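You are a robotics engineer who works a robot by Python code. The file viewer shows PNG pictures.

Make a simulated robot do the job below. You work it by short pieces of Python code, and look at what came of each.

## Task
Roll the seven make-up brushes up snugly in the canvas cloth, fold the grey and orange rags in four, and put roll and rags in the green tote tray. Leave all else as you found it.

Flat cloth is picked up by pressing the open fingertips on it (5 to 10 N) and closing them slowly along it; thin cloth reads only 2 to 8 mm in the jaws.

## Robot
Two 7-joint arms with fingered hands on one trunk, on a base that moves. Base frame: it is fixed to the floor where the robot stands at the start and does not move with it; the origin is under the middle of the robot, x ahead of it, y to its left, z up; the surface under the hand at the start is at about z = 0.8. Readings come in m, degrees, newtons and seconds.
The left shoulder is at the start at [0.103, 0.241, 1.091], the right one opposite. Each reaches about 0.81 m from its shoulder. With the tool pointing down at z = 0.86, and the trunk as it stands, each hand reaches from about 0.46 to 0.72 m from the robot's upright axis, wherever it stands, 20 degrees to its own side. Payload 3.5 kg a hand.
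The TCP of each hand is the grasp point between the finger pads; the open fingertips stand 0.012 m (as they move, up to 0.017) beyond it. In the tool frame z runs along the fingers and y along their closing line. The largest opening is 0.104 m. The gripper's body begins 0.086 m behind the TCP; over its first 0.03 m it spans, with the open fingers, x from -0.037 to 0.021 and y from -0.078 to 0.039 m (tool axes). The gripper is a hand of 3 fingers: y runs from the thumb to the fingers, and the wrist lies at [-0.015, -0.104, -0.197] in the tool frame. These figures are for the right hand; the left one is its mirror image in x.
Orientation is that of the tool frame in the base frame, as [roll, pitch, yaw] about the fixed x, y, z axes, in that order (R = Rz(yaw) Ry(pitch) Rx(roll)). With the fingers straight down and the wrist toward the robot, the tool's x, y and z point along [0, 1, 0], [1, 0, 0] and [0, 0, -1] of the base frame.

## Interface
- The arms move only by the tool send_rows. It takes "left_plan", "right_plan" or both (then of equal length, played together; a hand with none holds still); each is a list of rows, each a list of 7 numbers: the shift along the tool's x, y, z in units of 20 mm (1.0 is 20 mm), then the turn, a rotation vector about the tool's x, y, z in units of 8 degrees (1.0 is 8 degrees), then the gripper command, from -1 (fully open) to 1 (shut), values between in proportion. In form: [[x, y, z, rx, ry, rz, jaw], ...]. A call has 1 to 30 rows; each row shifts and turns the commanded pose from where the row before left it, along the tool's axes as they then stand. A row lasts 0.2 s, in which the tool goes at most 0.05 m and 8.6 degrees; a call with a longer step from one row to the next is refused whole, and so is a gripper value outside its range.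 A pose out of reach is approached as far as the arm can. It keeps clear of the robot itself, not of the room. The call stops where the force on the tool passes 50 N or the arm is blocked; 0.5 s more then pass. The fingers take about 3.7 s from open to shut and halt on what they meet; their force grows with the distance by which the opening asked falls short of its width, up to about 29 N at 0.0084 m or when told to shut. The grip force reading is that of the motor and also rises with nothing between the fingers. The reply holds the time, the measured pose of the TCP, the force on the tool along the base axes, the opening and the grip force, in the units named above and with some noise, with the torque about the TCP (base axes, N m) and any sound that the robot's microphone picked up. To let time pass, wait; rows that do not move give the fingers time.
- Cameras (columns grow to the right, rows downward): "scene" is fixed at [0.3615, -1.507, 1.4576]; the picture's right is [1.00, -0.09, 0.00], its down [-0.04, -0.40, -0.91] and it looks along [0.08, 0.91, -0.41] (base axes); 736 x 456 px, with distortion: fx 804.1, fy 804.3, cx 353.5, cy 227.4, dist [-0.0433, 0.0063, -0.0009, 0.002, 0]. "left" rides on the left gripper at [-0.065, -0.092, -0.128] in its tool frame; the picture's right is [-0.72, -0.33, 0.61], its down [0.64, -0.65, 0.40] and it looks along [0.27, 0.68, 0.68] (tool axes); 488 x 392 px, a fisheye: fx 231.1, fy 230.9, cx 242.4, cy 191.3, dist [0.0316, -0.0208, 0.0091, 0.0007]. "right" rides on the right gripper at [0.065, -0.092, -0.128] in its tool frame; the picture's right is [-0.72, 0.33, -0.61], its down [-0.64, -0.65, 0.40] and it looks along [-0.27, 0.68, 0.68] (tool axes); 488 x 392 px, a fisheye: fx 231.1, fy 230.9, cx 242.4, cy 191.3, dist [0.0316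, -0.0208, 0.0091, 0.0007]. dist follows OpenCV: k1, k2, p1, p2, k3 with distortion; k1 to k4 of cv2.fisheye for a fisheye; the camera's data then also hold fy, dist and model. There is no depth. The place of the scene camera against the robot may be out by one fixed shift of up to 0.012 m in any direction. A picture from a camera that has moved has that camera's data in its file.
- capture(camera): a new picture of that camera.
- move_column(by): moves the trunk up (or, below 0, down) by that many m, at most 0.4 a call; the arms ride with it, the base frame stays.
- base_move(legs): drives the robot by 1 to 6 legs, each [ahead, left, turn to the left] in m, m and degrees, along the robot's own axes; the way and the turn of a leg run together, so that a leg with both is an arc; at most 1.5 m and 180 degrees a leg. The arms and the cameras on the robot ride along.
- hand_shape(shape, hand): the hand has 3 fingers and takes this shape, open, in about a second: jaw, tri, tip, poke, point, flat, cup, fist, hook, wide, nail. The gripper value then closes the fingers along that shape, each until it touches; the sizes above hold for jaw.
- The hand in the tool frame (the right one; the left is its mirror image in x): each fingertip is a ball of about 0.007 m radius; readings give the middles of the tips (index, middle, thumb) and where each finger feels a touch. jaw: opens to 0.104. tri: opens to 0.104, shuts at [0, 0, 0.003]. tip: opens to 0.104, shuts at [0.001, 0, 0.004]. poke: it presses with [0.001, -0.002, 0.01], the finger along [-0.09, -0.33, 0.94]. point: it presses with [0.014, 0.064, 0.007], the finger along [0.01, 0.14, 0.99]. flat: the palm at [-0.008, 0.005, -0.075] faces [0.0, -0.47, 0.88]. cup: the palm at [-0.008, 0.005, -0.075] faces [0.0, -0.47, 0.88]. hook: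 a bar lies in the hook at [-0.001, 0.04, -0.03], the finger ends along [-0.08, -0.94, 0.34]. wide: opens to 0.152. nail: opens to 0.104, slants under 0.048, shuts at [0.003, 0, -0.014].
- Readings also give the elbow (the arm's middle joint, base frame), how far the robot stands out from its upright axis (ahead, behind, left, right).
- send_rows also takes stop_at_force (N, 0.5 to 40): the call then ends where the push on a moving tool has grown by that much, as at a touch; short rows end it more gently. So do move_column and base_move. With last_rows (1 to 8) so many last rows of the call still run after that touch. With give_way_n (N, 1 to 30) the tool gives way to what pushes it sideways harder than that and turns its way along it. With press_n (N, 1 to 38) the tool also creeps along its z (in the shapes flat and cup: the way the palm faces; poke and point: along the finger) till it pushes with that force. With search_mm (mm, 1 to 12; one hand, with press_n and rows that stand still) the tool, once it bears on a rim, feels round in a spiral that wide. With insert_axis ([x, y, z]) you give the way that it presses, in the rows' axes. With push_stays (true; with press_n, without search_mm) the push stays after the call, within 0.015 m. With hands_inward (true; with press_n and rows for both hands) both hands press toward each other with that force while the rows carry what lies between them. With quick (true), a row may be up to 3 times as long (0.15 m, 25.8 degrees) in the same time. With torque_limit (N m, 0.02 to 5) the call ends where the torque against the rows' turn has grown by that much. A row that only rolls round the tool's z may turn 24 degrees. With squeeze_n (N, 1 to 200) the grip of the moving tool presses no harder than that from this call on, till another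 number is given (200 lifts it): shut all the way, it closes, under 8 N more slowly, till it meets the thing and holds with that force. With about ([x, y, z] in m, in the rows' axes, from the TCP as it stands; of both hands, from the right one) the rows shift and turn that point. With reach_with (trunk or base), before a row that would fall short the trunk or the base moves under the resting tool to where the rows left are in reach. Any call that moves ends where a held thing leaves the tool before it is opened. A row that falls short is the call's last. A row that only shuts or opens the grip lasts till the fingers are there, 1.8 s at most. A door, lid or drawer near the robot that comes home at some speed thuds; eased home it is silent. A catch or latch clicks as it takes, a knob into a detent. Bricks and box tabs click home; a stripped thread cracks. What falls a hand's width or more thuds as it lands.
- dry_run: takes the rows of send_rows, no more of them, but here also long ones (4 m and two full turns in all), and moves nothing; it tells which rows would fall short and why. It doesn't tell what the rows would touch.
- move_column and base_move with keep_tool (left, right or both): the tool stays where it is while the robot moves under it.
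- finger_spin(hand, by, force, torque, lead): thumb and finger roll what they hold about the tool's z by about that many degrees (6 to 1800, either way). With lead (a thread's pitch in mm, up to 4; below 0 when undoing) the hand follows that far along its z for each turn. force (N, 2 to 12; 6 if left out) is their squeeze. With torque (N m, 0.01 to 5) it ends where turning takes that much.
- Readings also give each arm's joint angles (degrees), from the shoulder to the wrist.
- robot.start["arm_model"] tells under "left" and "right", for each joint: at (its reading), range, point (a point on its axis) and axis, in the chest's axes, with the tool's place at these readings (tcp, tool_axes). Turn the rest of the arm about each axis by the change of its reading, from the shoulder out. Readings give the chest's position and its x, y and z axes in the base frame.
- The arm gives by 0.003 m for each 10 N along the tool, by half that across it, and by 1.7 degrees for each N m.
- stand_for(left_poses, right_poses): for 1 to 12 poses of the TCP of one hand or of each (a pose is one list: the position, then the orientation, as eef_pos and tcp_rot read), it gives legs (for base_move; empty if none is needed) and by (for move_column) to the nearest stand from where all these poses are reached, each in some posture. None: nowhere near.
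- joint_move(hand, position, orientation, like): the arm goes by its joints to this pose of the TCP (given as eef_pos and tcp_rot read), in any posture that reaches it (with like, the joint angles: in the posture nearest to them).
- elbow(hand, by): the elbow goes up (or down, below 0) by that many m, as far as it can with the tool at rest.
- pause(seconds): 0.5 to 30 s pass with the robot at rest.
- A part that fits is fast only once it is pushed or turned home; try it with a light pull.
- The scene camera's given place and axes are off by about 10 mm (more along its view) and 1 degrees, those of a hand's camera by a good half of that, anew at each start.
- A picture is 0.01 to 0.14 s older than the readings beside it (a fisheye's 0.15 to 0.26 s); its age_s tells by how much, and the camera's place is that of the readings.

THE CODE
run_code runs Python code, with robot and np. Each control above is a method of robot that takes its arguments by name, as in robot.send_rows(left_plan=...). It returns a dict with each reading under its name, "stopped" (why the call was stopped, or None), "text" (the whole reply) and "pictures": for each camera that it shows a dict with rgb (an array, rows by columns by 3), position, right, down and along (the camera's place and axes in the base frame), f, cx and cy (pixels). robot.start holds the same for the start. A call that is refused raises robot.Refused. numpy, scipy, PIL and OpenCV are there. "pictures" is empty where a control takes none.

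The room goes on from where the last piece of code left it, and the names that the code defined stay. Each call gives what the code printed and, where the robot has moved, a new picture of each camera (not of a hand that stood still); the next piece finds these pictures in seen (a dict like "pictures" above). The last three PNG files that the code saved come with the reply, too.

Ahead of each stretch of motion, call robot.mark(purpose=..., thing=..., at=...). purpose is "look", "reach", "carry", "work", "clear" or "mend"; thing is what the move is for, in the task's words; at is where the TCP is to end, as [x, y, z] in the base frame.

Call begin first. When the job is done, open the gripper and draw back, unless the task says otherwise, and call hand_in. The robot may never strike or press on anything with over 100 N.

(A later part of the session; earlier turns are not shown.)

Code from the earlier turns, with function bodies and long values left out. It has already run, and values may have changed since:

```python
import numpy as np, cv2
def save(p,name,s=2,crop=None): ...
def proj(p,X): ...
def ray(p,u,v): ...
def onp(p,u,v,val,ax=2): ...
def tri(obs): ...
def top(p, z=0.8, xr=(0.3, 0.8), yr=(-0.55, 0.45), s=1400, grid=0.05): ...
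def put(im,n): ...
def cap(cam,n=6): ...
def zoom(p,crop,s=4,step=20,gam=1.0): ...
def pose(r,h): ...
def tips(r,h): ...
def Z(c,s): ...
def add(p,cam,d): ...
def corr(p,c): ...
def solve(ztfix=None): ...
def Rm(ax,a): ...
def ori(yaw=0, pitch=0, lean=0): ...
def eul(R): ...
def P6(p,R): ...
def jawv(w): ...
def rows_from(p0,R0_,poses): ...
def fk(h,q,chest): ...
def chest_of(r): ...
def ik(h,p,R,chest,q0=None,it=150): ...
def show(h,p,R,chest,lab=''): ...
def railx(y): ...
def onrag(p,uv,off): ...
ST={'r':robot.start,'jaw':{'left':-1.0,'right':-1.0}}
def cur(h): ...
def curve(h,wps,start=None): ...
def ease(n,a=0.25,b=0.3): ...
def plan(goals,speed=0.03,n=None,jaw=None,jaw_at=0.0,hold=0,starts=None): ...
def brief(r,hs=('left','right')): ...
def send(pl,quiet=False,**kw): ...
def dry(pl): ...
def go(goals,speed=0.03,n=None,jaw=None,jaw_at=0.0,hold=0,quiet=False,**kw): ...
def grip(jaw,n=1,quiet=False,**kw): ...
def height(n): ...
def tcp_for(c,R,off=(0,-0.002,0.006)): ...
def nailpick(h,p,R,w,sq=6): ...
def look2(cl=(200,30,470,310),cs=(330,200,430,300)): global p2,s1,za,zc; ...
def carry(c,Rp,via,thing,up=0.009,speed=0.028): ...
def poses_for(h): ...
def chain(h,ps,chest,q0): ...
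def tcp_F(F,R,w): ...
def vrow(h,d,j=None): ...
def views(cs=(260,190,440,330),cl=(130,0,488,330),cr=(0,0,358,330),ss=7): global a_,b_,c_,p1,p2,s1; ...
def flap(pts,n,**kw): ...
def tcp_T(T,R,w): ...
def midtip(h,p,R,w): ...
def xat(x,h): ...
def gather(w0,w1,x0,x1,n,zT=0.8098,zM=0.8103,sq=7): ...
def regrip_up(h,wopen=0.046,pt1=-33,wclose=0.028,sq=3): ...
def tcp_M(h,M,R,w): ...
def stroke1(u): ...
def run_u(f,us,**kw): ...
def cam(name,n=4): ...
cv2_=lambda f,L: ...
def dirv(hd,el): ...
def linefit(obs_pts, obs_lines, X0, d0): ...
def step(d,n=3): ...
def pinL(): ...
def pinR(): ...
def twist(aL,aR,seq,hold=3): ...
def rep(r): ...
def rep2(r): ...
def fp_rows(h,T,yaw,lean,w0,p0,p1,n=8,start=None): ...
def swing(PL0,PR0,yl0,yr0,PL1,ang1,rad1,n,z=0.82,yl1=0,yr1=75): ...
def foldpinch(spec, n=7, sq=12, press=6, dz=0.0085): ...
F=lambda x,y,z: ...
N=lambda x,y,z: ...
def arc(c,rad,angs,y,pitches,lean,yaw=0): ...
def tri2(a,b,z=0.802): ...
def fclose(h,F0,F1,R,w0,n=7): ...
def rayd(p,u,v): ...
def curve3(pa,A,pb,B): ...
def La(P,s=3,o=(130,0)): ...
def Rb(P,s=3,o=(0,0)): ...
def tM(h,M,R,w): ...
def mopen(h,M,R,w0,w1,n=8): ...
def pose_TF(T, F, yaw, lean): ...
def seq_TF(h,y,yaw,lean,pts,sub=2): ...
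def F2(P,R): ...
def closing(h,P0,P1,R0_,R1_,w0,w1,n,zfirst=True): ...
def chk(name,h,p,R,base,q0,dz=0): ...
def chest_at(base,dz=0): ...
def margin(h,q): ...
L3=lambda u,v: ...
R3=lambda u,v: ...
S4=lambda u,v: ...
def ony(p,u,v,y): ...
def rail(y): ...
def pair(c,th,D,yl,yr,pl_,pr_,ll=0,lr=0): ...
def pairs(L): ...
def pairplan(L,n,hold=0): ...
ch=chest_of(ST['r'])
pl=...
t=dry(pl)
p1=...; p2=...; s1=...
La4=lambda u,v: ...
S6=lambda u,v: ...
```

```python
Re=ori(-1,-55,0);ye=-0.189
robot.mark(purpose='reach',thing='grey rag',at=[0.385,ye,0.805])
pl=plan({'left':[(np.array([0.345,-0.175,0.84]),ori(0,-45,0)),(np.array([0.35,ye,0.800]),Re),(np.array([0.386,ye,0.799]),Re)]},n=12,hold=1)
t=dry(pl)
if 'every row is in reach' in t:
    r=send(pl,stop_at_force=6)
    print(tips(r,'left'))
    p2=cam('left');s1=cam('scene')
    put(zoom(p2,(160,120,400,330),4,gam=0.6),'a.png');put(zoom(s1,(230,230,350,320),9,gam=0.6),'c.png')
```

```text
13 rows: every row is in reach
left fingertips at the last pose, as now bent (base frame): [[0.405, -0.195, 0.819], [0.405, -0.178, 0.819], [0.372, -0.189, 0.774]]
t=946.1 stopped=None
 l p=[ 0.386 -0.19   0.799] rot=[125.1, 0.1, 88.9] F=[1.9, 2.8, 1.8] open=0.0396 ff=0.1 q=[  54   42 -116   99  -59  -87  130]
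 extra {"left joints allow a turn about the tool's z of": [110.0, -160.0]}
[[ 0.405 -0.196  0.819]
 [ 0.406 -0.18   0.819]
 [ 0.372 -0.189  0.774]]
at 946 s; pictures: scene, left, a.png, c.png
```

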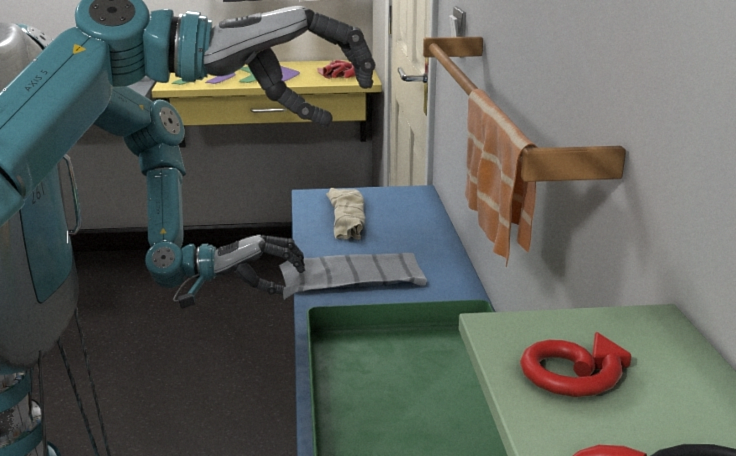

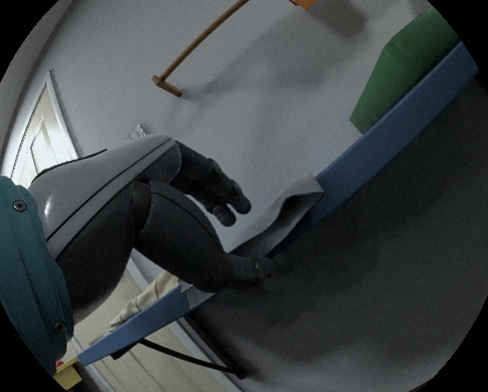

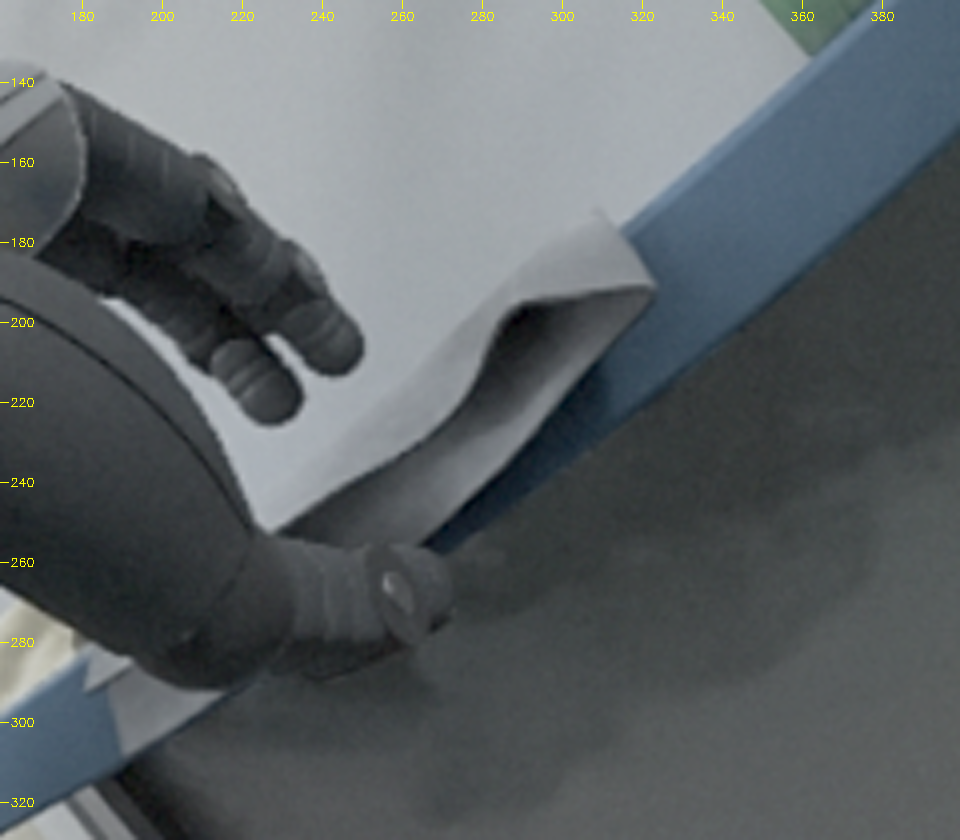

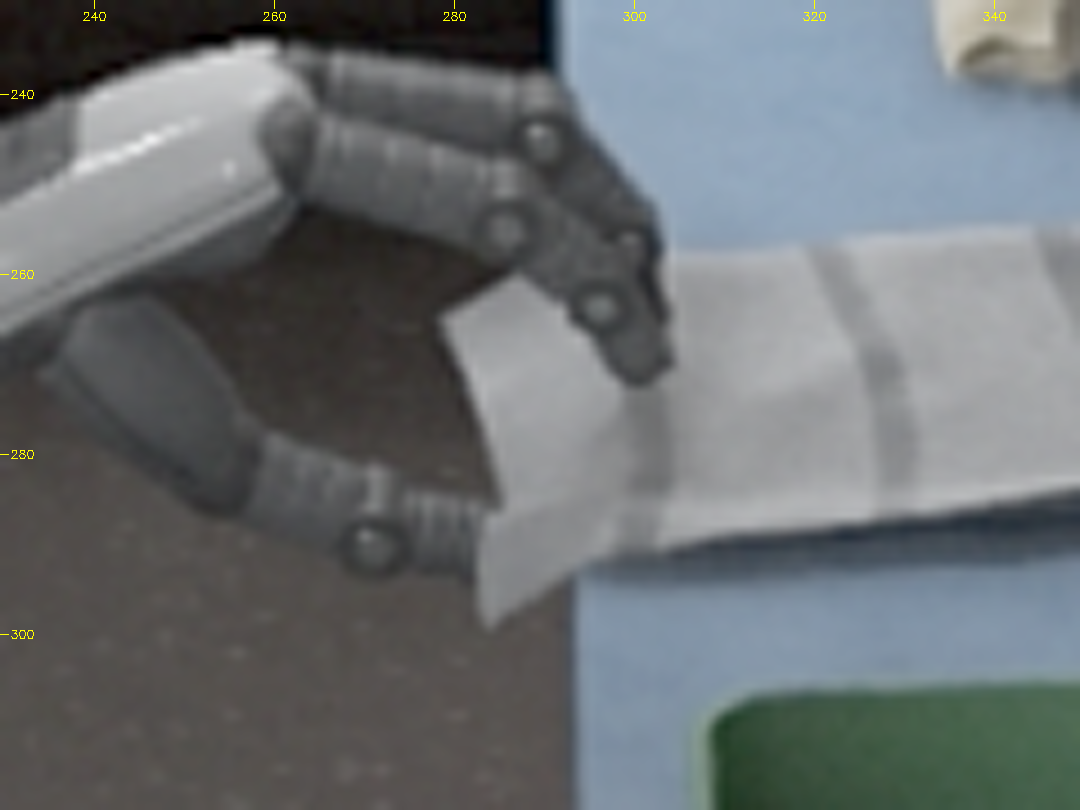

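```python
def onx(p,u,v,x):
    o,d=rayd(p,u,v);return o+d*(x-o[0])/d[0]
for uv in ((266,255),(285,236),(250,239),(229,252)):
    print(uv,onx(p2,*uv,0.372),onx(p2,*uv,0.382))
print('table top edge',onx(p2,316,176,0.392),'bottom',onx(p2,290,243,0.393))
print('thumb px',proj(p2,tips(ST['r'],'left')[2]))
```

```text
(266, 255) [ 0.372 -0.198  0.781] [ 0.382 -0.194  0.78 ]
(285, 236) [ 0.372 -0.216  0.784] [ 0.382 -0.214  0.783]
(250, 239) [ 0.372 -0.196  0.796] [ 0.382 -0.193  0.796]
(229, 252) [ 0.372 -0.178  0.798] [ 0.382 -0.173  0.798]
table top edge [ 0.392 -0.256  0.801] bottom [ 0.393 -0.211  0.775]
thumb px [262.502 269.912]
at 946 s; pictures: none, as the robot has not moved
```

```python
robot.mark(purpose='work',thing='grey rag',at=[0.386,ye,0.806])
seq=[(0.376,0.771,0.041),(0.382,0.7705,0.041),(0.3855,0.772,0.04),(0.3855,0.777,0.036),(0.3855,0.783,0.030),(0.385,0.789,0.024),(0.385,0.794,0.018),(0.385,0.798,0.012),(0.385,0.800,0.006)]
ps=[(tcp_T([x,ye,z],Re,w),Re,jawv(w)) for x,z,w in seq]
ps+=[(ps[-1][0]+[0,0,-0.001],Re,1.0)]*3
r=send({'left_plan':rows_from(*cur('left'),ps)},squeeze_n=12)
print(tips(r,'left'))
p2=cam('left');s1=cam('scene')
put(zoom(p2,(160,120,400,330),4,gam=0.6),'a.png');put(zoom(s1,(230,230,350,320),9,gam=0.6),'c.png')
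```

```text
t=950.0 stopped=None
 l p=[ 0.388 -0.189  0.809] rot=[125.0, 0.1, 88.9] F=[1.9, 2.1, 4.7] open=0.0000 ff=5.5 q=[  56   43 -116  101  -58  -87  129]
 extra {'left_mean force': [1.67, 1.94, 4.63], 'left_touch': [None, None, [0.0, -0.0086, 0.0093]], 'right_mean force': [1.02, -0.99, 3.32], "left joints allow a turn about the tool's z of": [110.0, -160.0]}
[[ 0.394 -0.195  0.81 ]
 [ 0.394 -0.179  0.809]
 [ 0.385 -0.189  0.797]]
at 950 s; pictures: scene, left, a.png, c.png
```

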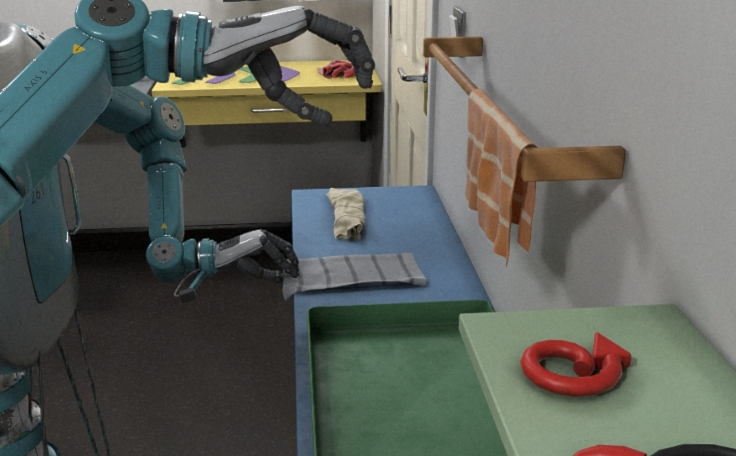

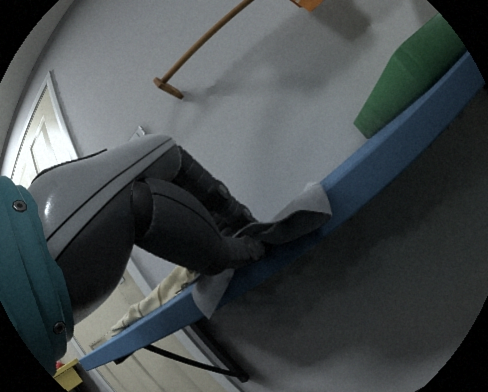

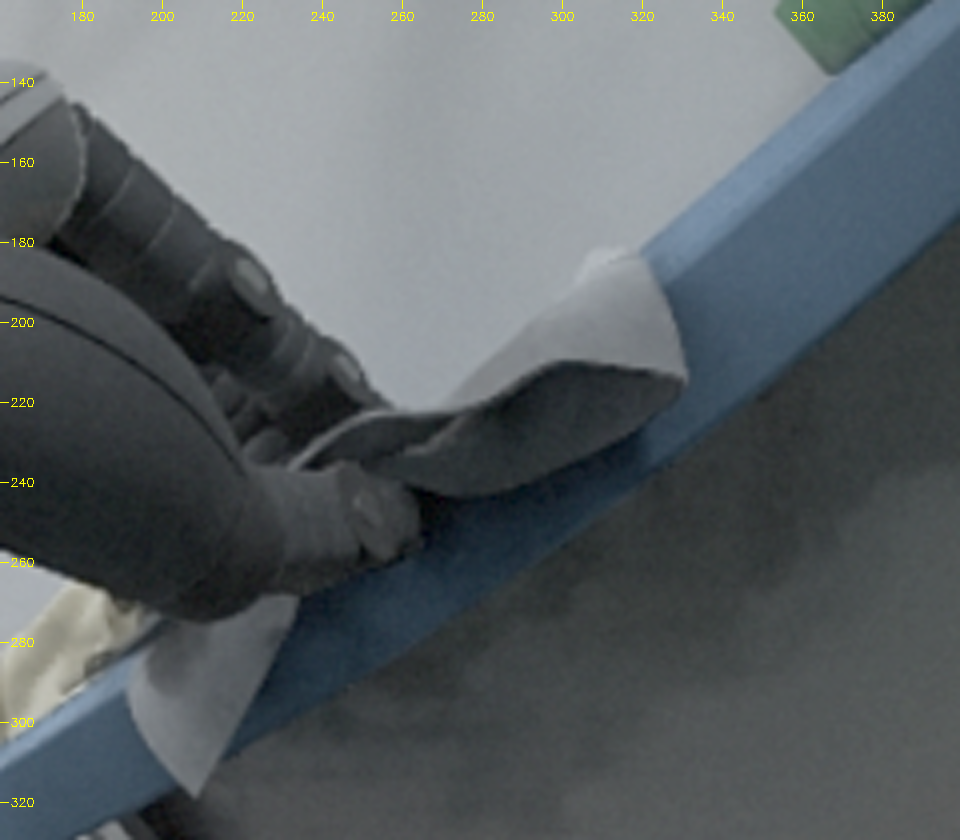

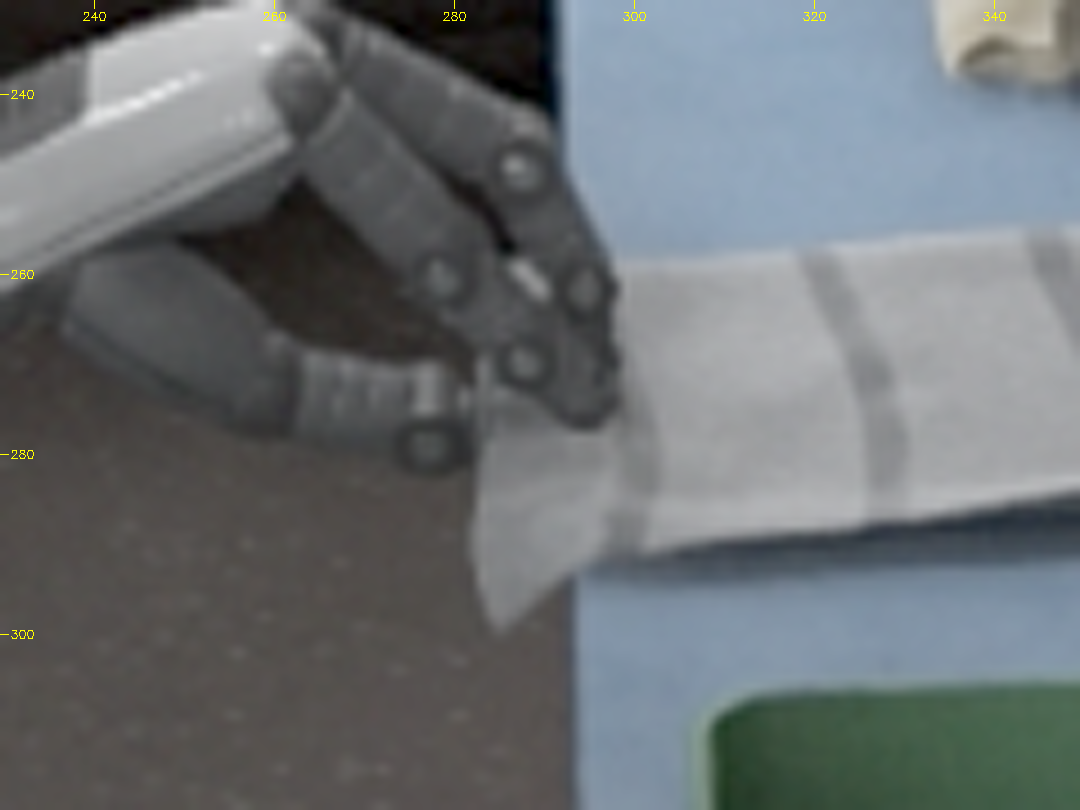

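```python
robot.mark(purpose='work',thing='grey rag',at=[0.50,-0.128,1.06])
pl=plan({'left':[(np.array([0.392,ye,0.855]),ori(-1,-47,0)),(np.array([0.43,-0.187,0.96]),ori(-1,-30,0)),(np.array([0.485,-0.178,1.05]),ori(-1,-18,0)),(np.array([0.50,-0.128,1.062]),ori(-1,-15,0))]},n=20,hold=1)
t=dry(pl)
if 'every row is in reach' in t:
    r=send(pl)
    p2=cam('left');s1=cam('scene')
    put(zoom(p2,(160,120,420,392),4,gam=0.6),'a.png');put(zoom(s1,(260,80,420,290),5,gam=0.7),'c.png')
```

```text
21 rows: every row is in reach
left fingertips at the last pose, as now bent (base frame): [[0.504, -0.133, 1.058], [0.504, -0.117, 1.058], [0.488, -0.127, 1.054]]
t=954.7 stopped=None
 l p=[ 0.5   -0.128  1.061] rot=[164.6, -0.4, 89.2] F=[0.6, 0.7, 0.8] open=0.0000 ff=12.3 q=[107  59 -97 110  50 -59  63]
 extra {"left joints allow a turn about the tool's z of": [150.0, -150.0]}
at 955 s; pictures: scene, left, a.png, c.png
```

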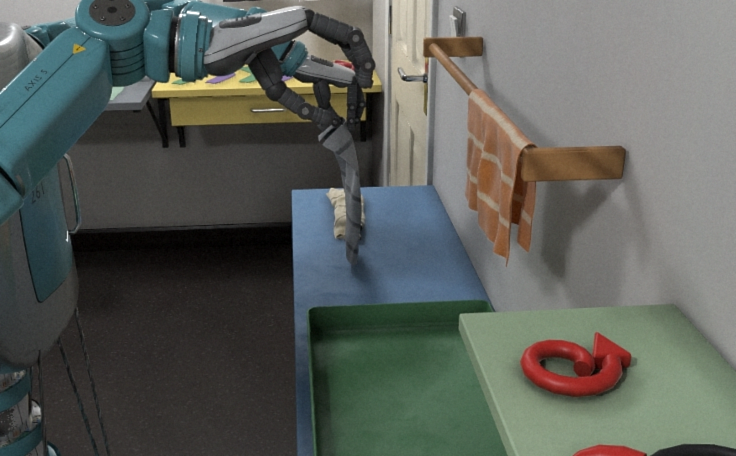

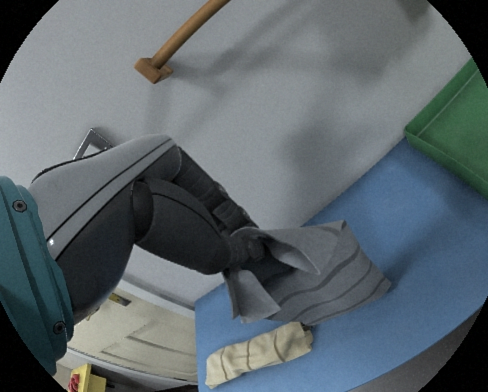

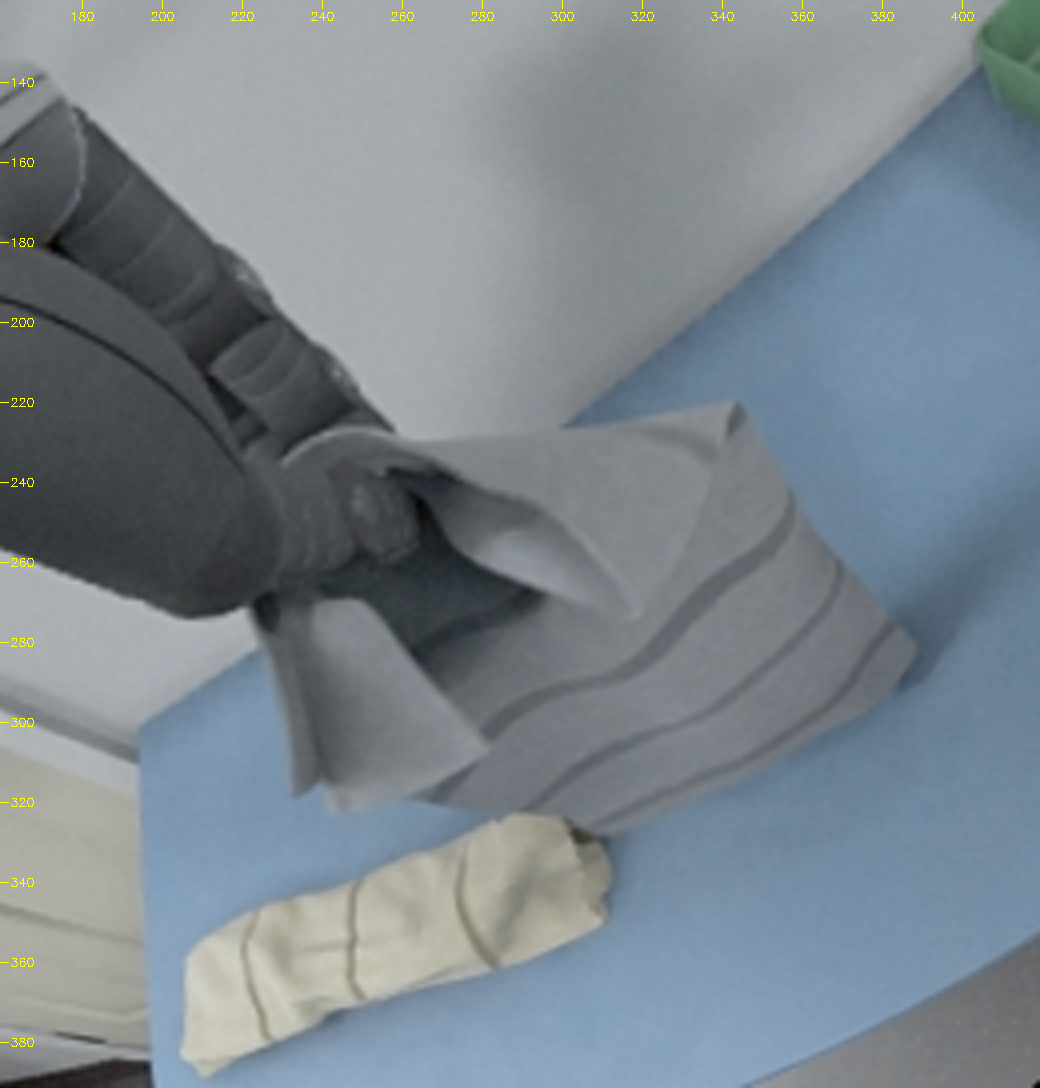

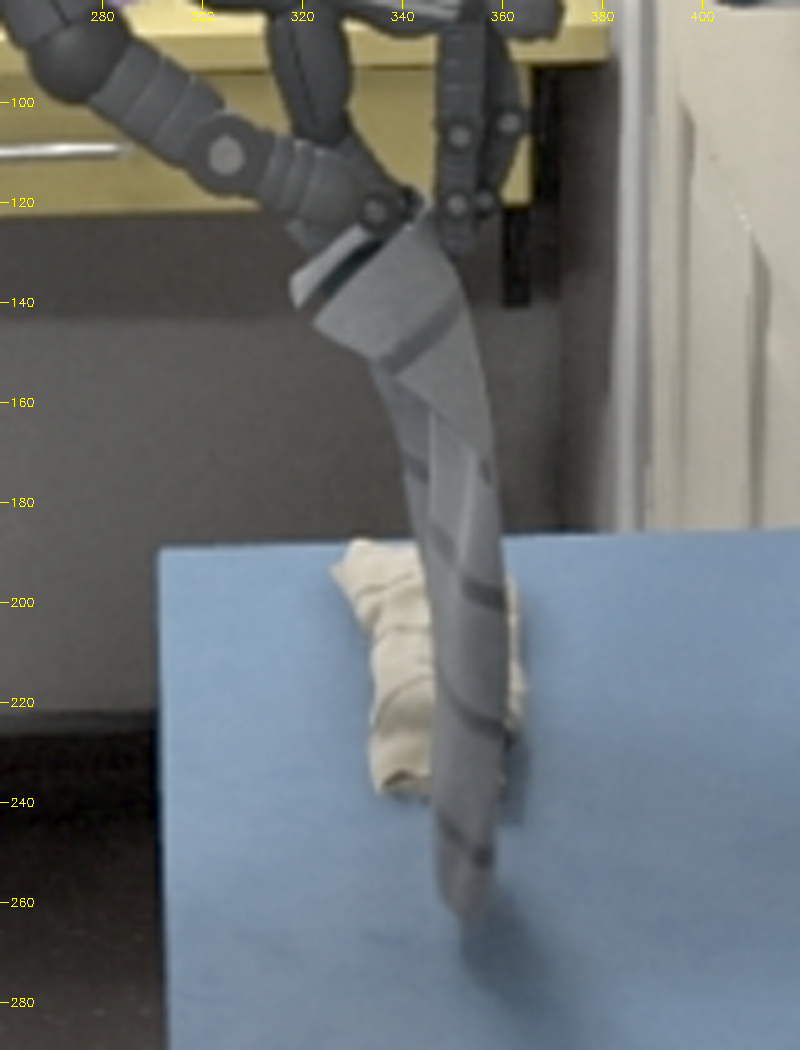

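```python
yg=-0.278
robot.mark(purpose='mend',thing='grey rag',at=[0.585,yg,0.82])
pl=plan({'left':[(np.array([0.42,-0.22,1.058]),ori(-1,-14,0)),(np.array([0.368,yg,1.04]),ori(-1,-12,0)),(np.array([0.362,yg,0.995]),ori(-1,-12,0))]},n=14)
t=dry(pl)
if 'every row is in reach' in t:
    r=send(pl,quiet=True)
    pl=plan({'left':[(np.array([0.42,yg,0.993]),ori(-1,-12,0)),(np.array([0.455,yg,0.985]),ori(-1,-11,0)),(np.array([0.49,yg,0.95]),ori(-1,-10,0)),(np.array([0.525,yg,0.905]),ori(-1,-8,0))]},n=14,hold=1)
    t=dry(pl)
    if 'every row is in reach' in t: r=send(pl)
    p2=cam('left');s1=cam('scene')
    put(zoom(p2,(160,120,420,392),4,gam=0.6),'a.png');put(zoom(s1,(260,190,420,330),7,gam=0.7),'c.png')
```

```text
14 rows: every row is in reach
left fingertips at the last pose, as now bent (base frame): [[0.365, -0.281, 0.993], [0.365, -0.267, 0.993], [0.351, -0.277, 0.99]]
15 rows: every row is in reach
left fingertips at the last pose, as now bent (base frame): [[0.528, -0.281, 0.902], [0.528, -0.267, 0.902], [0.514, -0.277, 0.9]]
t=961.7 stopped=None
 l p=[ 0.525 -0.279  0.905] rot=[171.8, -0.1, 88.7] F=[-0.2, 0.7, 0.7] open=0.0000 ff=12.0 q=[  93   28 -104   90   38  -58   82]
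 extra {"left joints allow a turn about the tool's z of": [40.0, -90.0]}
at 962 s; pictures: scene, left, a.png, c.png
```

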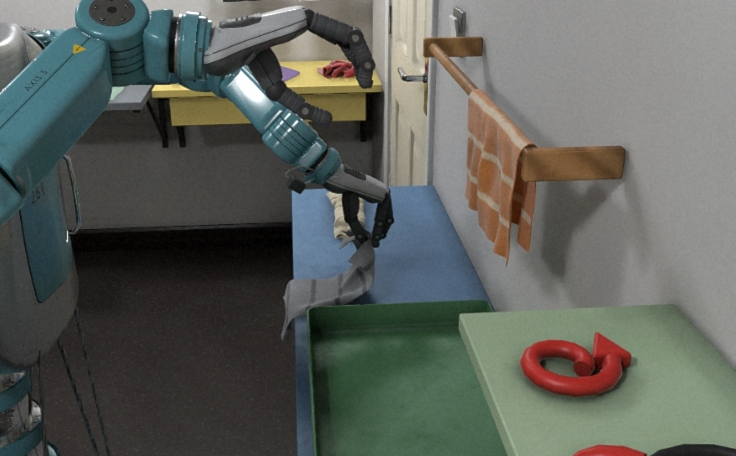

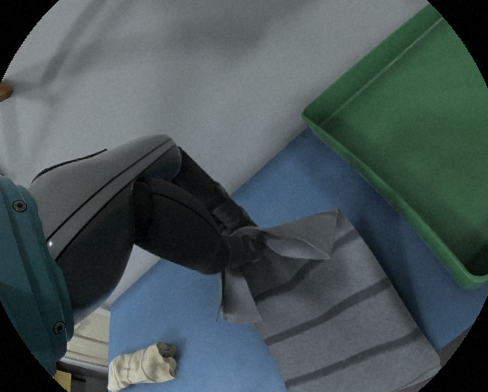

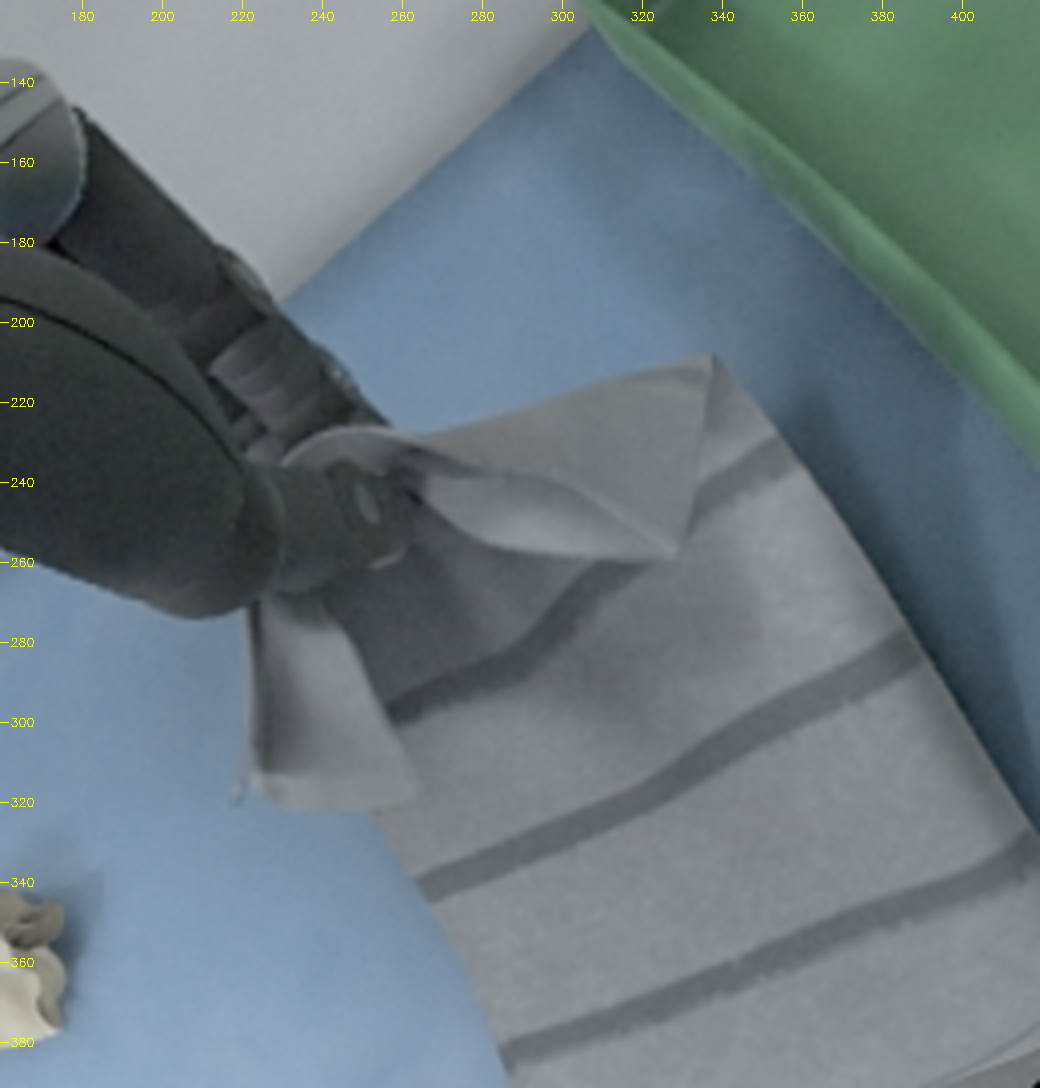

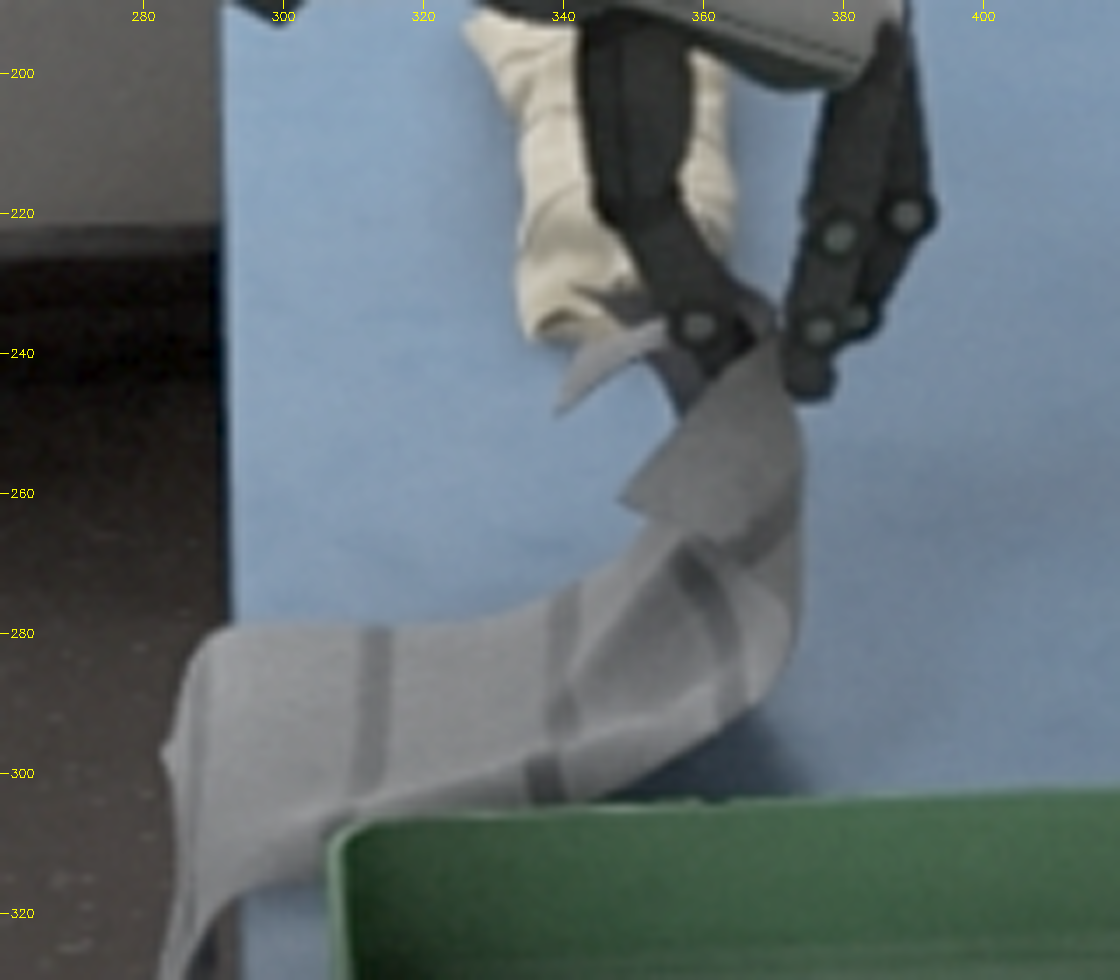

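```python
pl=plan({'left':[(np.array([0.565,yg,0.87]),ori(-1,-10,0)),(np.array([0.596,yg,0.828]),ori(-1,-10,0))]},n=9,hold=1)
t=dry(pl)
if 'every row is in reach' in t: r=send(pl)
p2=cam('left');s1=cam('scene')
put(zoom(p2,(160,120,420,392),4,gam=0.6),'a.png');put(zoom(s1,(260,220,440,350),7,gam=0.7),'c.png')
```

```text
10 rows: every row is in reach
left fingertips at the last pose, as now bent (base frame): [[0.598, -0.28, 0.825], [0.599, -0.266, 0.825], [0.585, -0.276, 0.822]]
t=964.2 stopped=None
 l p=[ 0.596 -0.278  0.829] rot=[170.2, 0.0, 89.0] F=[0.2, 1.2, 1.1] open=0.0000 ff=11.8 q=[  82   16 -104   57   38  -41   74]
 extra {"left joints allow a turn about the tool's z of": [20.0, -50.0]}
at 965 s; pictures: scene, left, a.png, c.png
```

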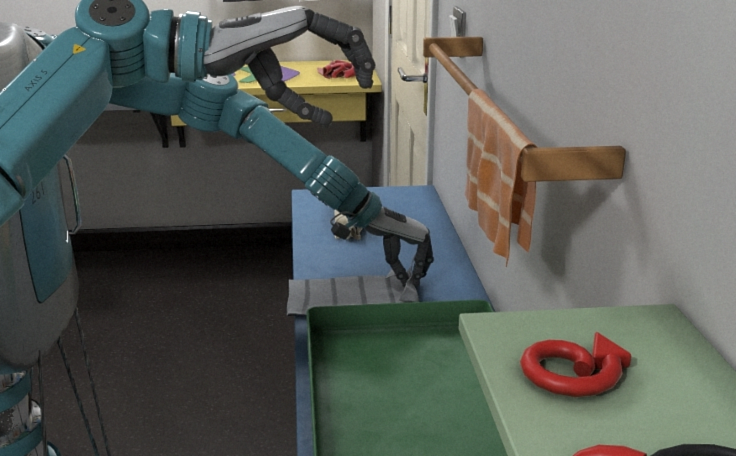

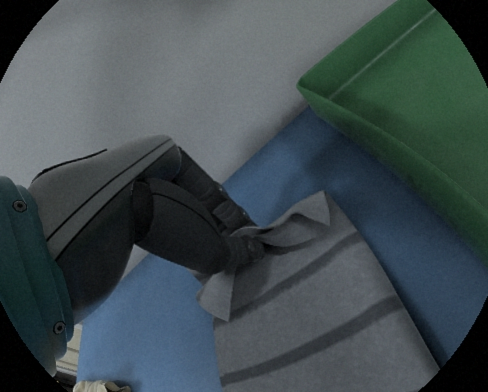

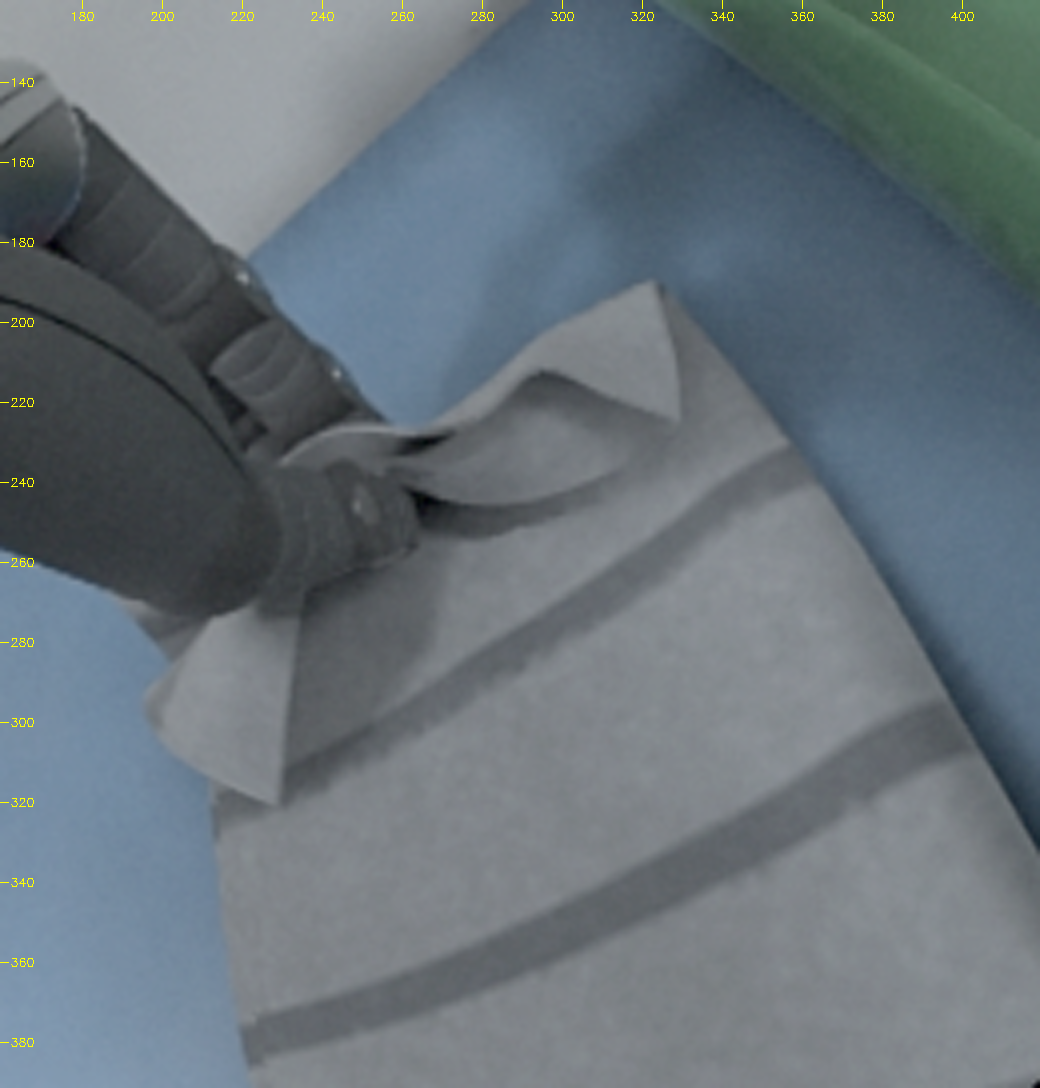

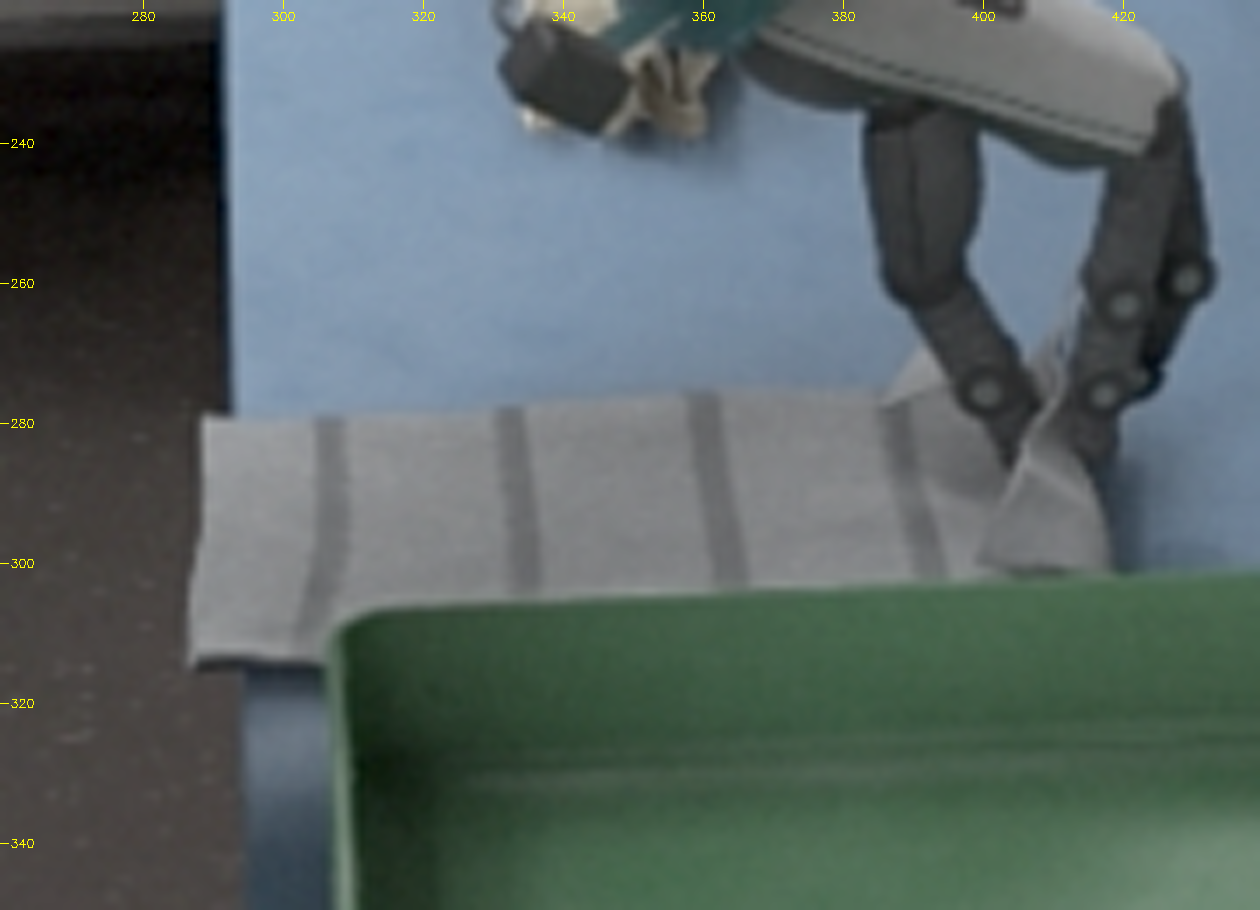

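```python
print(onp(s1,288.5,279,0.803),onp(s1,287,314,0.806))
robot.mark(purpose='reach',thing='grey rag',at=[0.385,-0.225,0.81])
r=grip({'left':jawv(0.03)},n=1,quiet=True)
RLe=ori(-1.5,-45,14);RRe=ori(-1.5,-45,-14)
pl=plan({'left':[(np.array([0.595,yg,0.87]),ori(-1,-10,0)),(np.array([0.50,-0.25,0.905]),ori(-1,-22,6)),(np.array([0.40,-0.225,0.88]),ori(-1,-38,12)),(np.array([0.365,-0.222,0.85]),RLe)],
         'right':[(np.array([0.42,-0.62,1.12]),ori(0,-40,-4)),(np.array([0.385,-0.46,0.96]),ori(0,-40,-10)),(np.array([0.368,-0.36,0.88]),ori(-1,-43,-14)),(np.array([0.362,-0.338,0.85]),RRe)]},speed=0.04,jaw={'left':jawv(0.04),'right':jawv(0.04)},jaw_at=0.2,hold=1)
t=dry(pl)
if 'every row is in reach' in t:
    r=send(pl)
    views(cs=(240,220,440,350),cl=(160,60,440,330),cr=(50,60,330,330),ss=6)
```

```text
[ 0.383 -0.204  0.803] [ 0.376 -0.337  0.806]
20 rows: every row is in reach
left fingertips at the last pose, as now bent (base frame): [[0.382, -0.229, 0.863], [0.385, -0.213, 0.86], [0.35, -0.222, 0.83]]
right fingertips at the last pose, as now bent (base frame): [[0.383, -0.331, 0.868], [0.386, -0.348, 0.865], [0.345, -0.336, 0.828]]
t=970.2 stopped=None
 l p=[ 0.364 -0.223  0.849] rot=[134.3, 9.7, 78.6] F=[2.0, 3.3, 1.7] open=0.0377 ff=0.1 q=[  56   55 -109  119  -56  -68  128]
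 r p=[ 0.362 -0.338  0.85 ] rot=[134.3, -9.8, 98.3] F=[1.1, -0.8, 3.8] open=0.0403 ff=0.0 q=[ 41  12 -91  99 -50 -80 101]
 extra {"left joints allow a turn about the tool's z of": [110.0, -140.0], "right joints allow a turn about the tool's z of": [60.0, -140.0]}
at 970 s; pictures: scene, right, left, a.png, b.png, c.png
```

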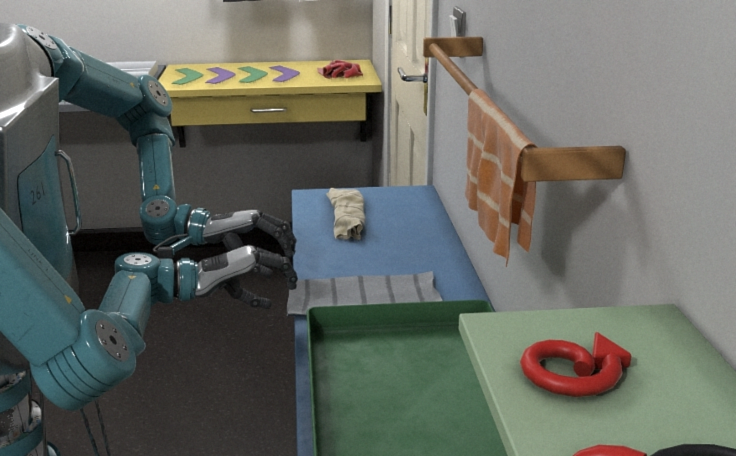

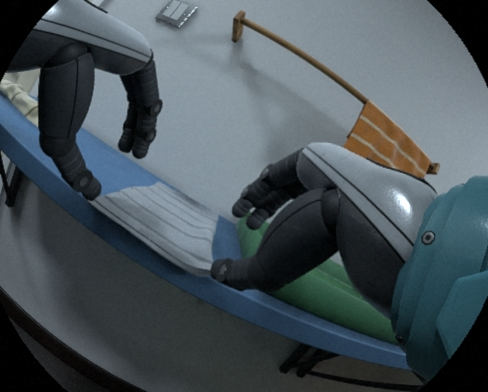

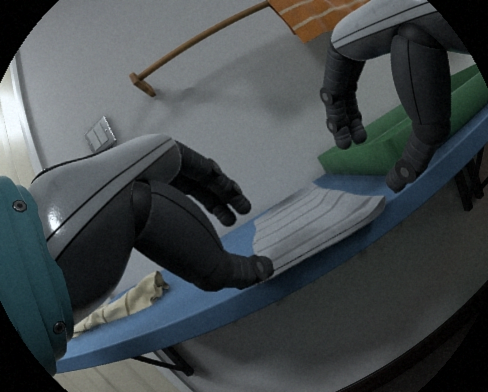

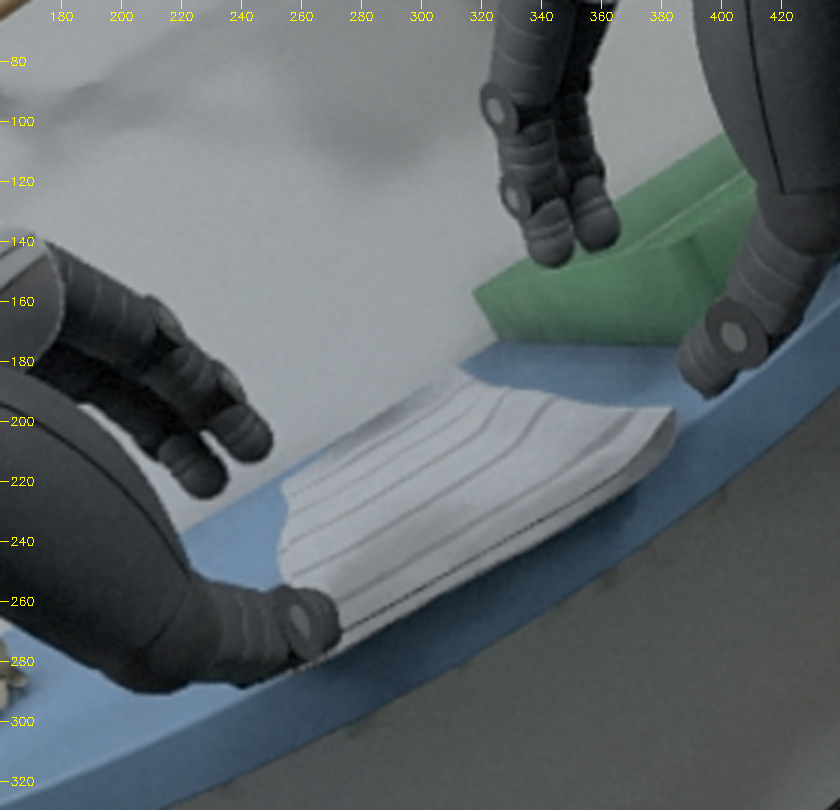

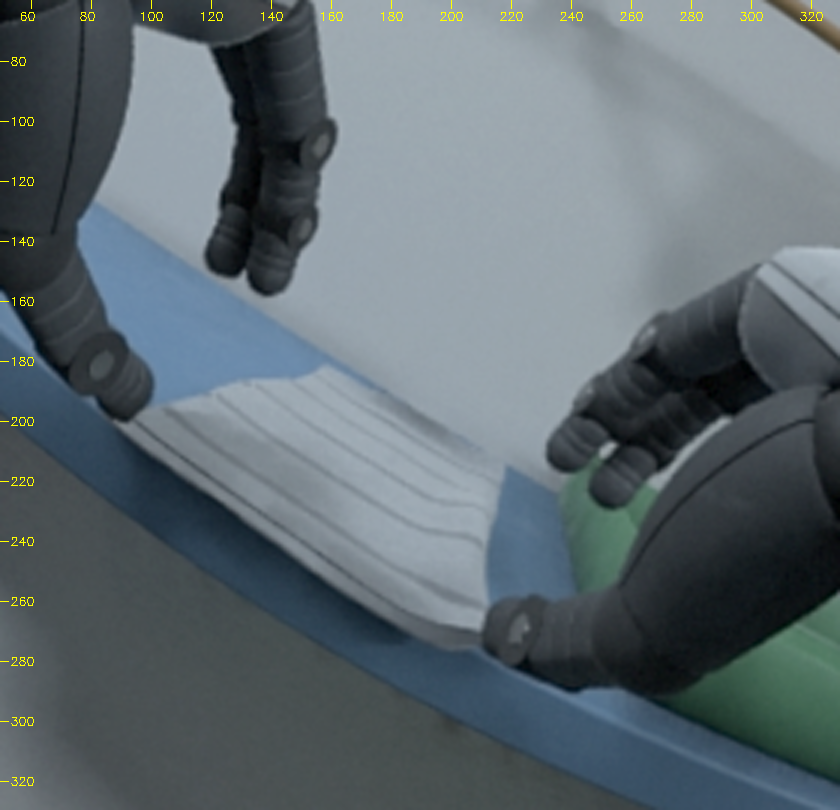

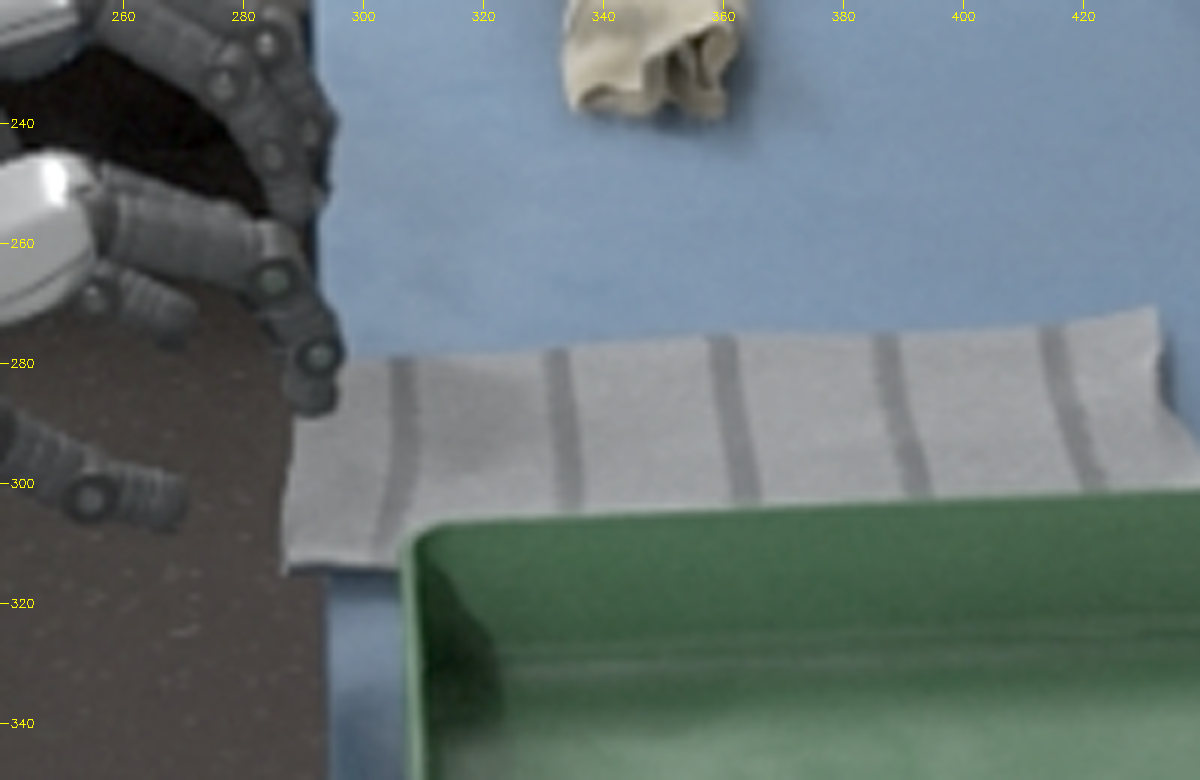

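```python
A3=lambda u,v:(p2,160+u/3-0.5,60+v/3-0.5);B3=lambda u,v:(p1,50+u/3-0.5,60+v/3-0.5);S6=lambda u,v:(s1,240+u/6-0.5,220+v/6-0.5)
for nm,obs in (('near left',[A3(283,673),B3(108,421)]),('near right',[A3(674,408),S6(284,567)]),('stripe L',[B3(165,405),S6(402,358)]),('far left',[B3(325,365),S6(1157,307)])):
    X,e=tri(obs);print(nm,X,np.round(np.array(e).ravel(),1))
Ab=[(160+u/3-.5,60+v/3-.5) for u,v in ((300,665),(400,615),(500,560),(600,505),(650,475))]
Bb=[(50+u/3-.5,60+v/3-.5) for u,v in ((110,423),(200,490),(300,560),(400,630),(450,650),(480,648))]
print(curve3(p2,Ab,p1,Bb))
print('table edge',onp(p2,*A3(200,708)[1:],0.8),onp(p1,*B3(560,692)[1:],0.8),onp(s1,294.3,320,0.8))
```

```text
near left [ 0.393 -0.202  0.799] [ 1.2  1.8  1.  -1.8]
near right [ 0.377 -0.34   0.81 ] [ 2.2  1.2  0.6 -1.2]
stripe L [ 0.415 -0.209  0.804] [-0.1  0.6  0.1 -0.4]
far left [ 0.645 -0.207  0.806] [-0.1  0.1  0.  -0.2]
[[ 0.078 -0.277  0.937  0.   ]
 [-0.012 -0.26   0.977  0.   ]
 [-0.589 -0.148  1.239  0.   ]
 [ 0.265 -0.27   0.854  0.   ]
 [ 0.3   -0.29   0.836  0.   ]]
table edge [ 0.401 -0.17   0.8  ] [ 0.384 -0.371  0.8  ] [ 0.387 -0.347  0.8  ]
at 970 s; pictures: none, as the robot has not moved
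```

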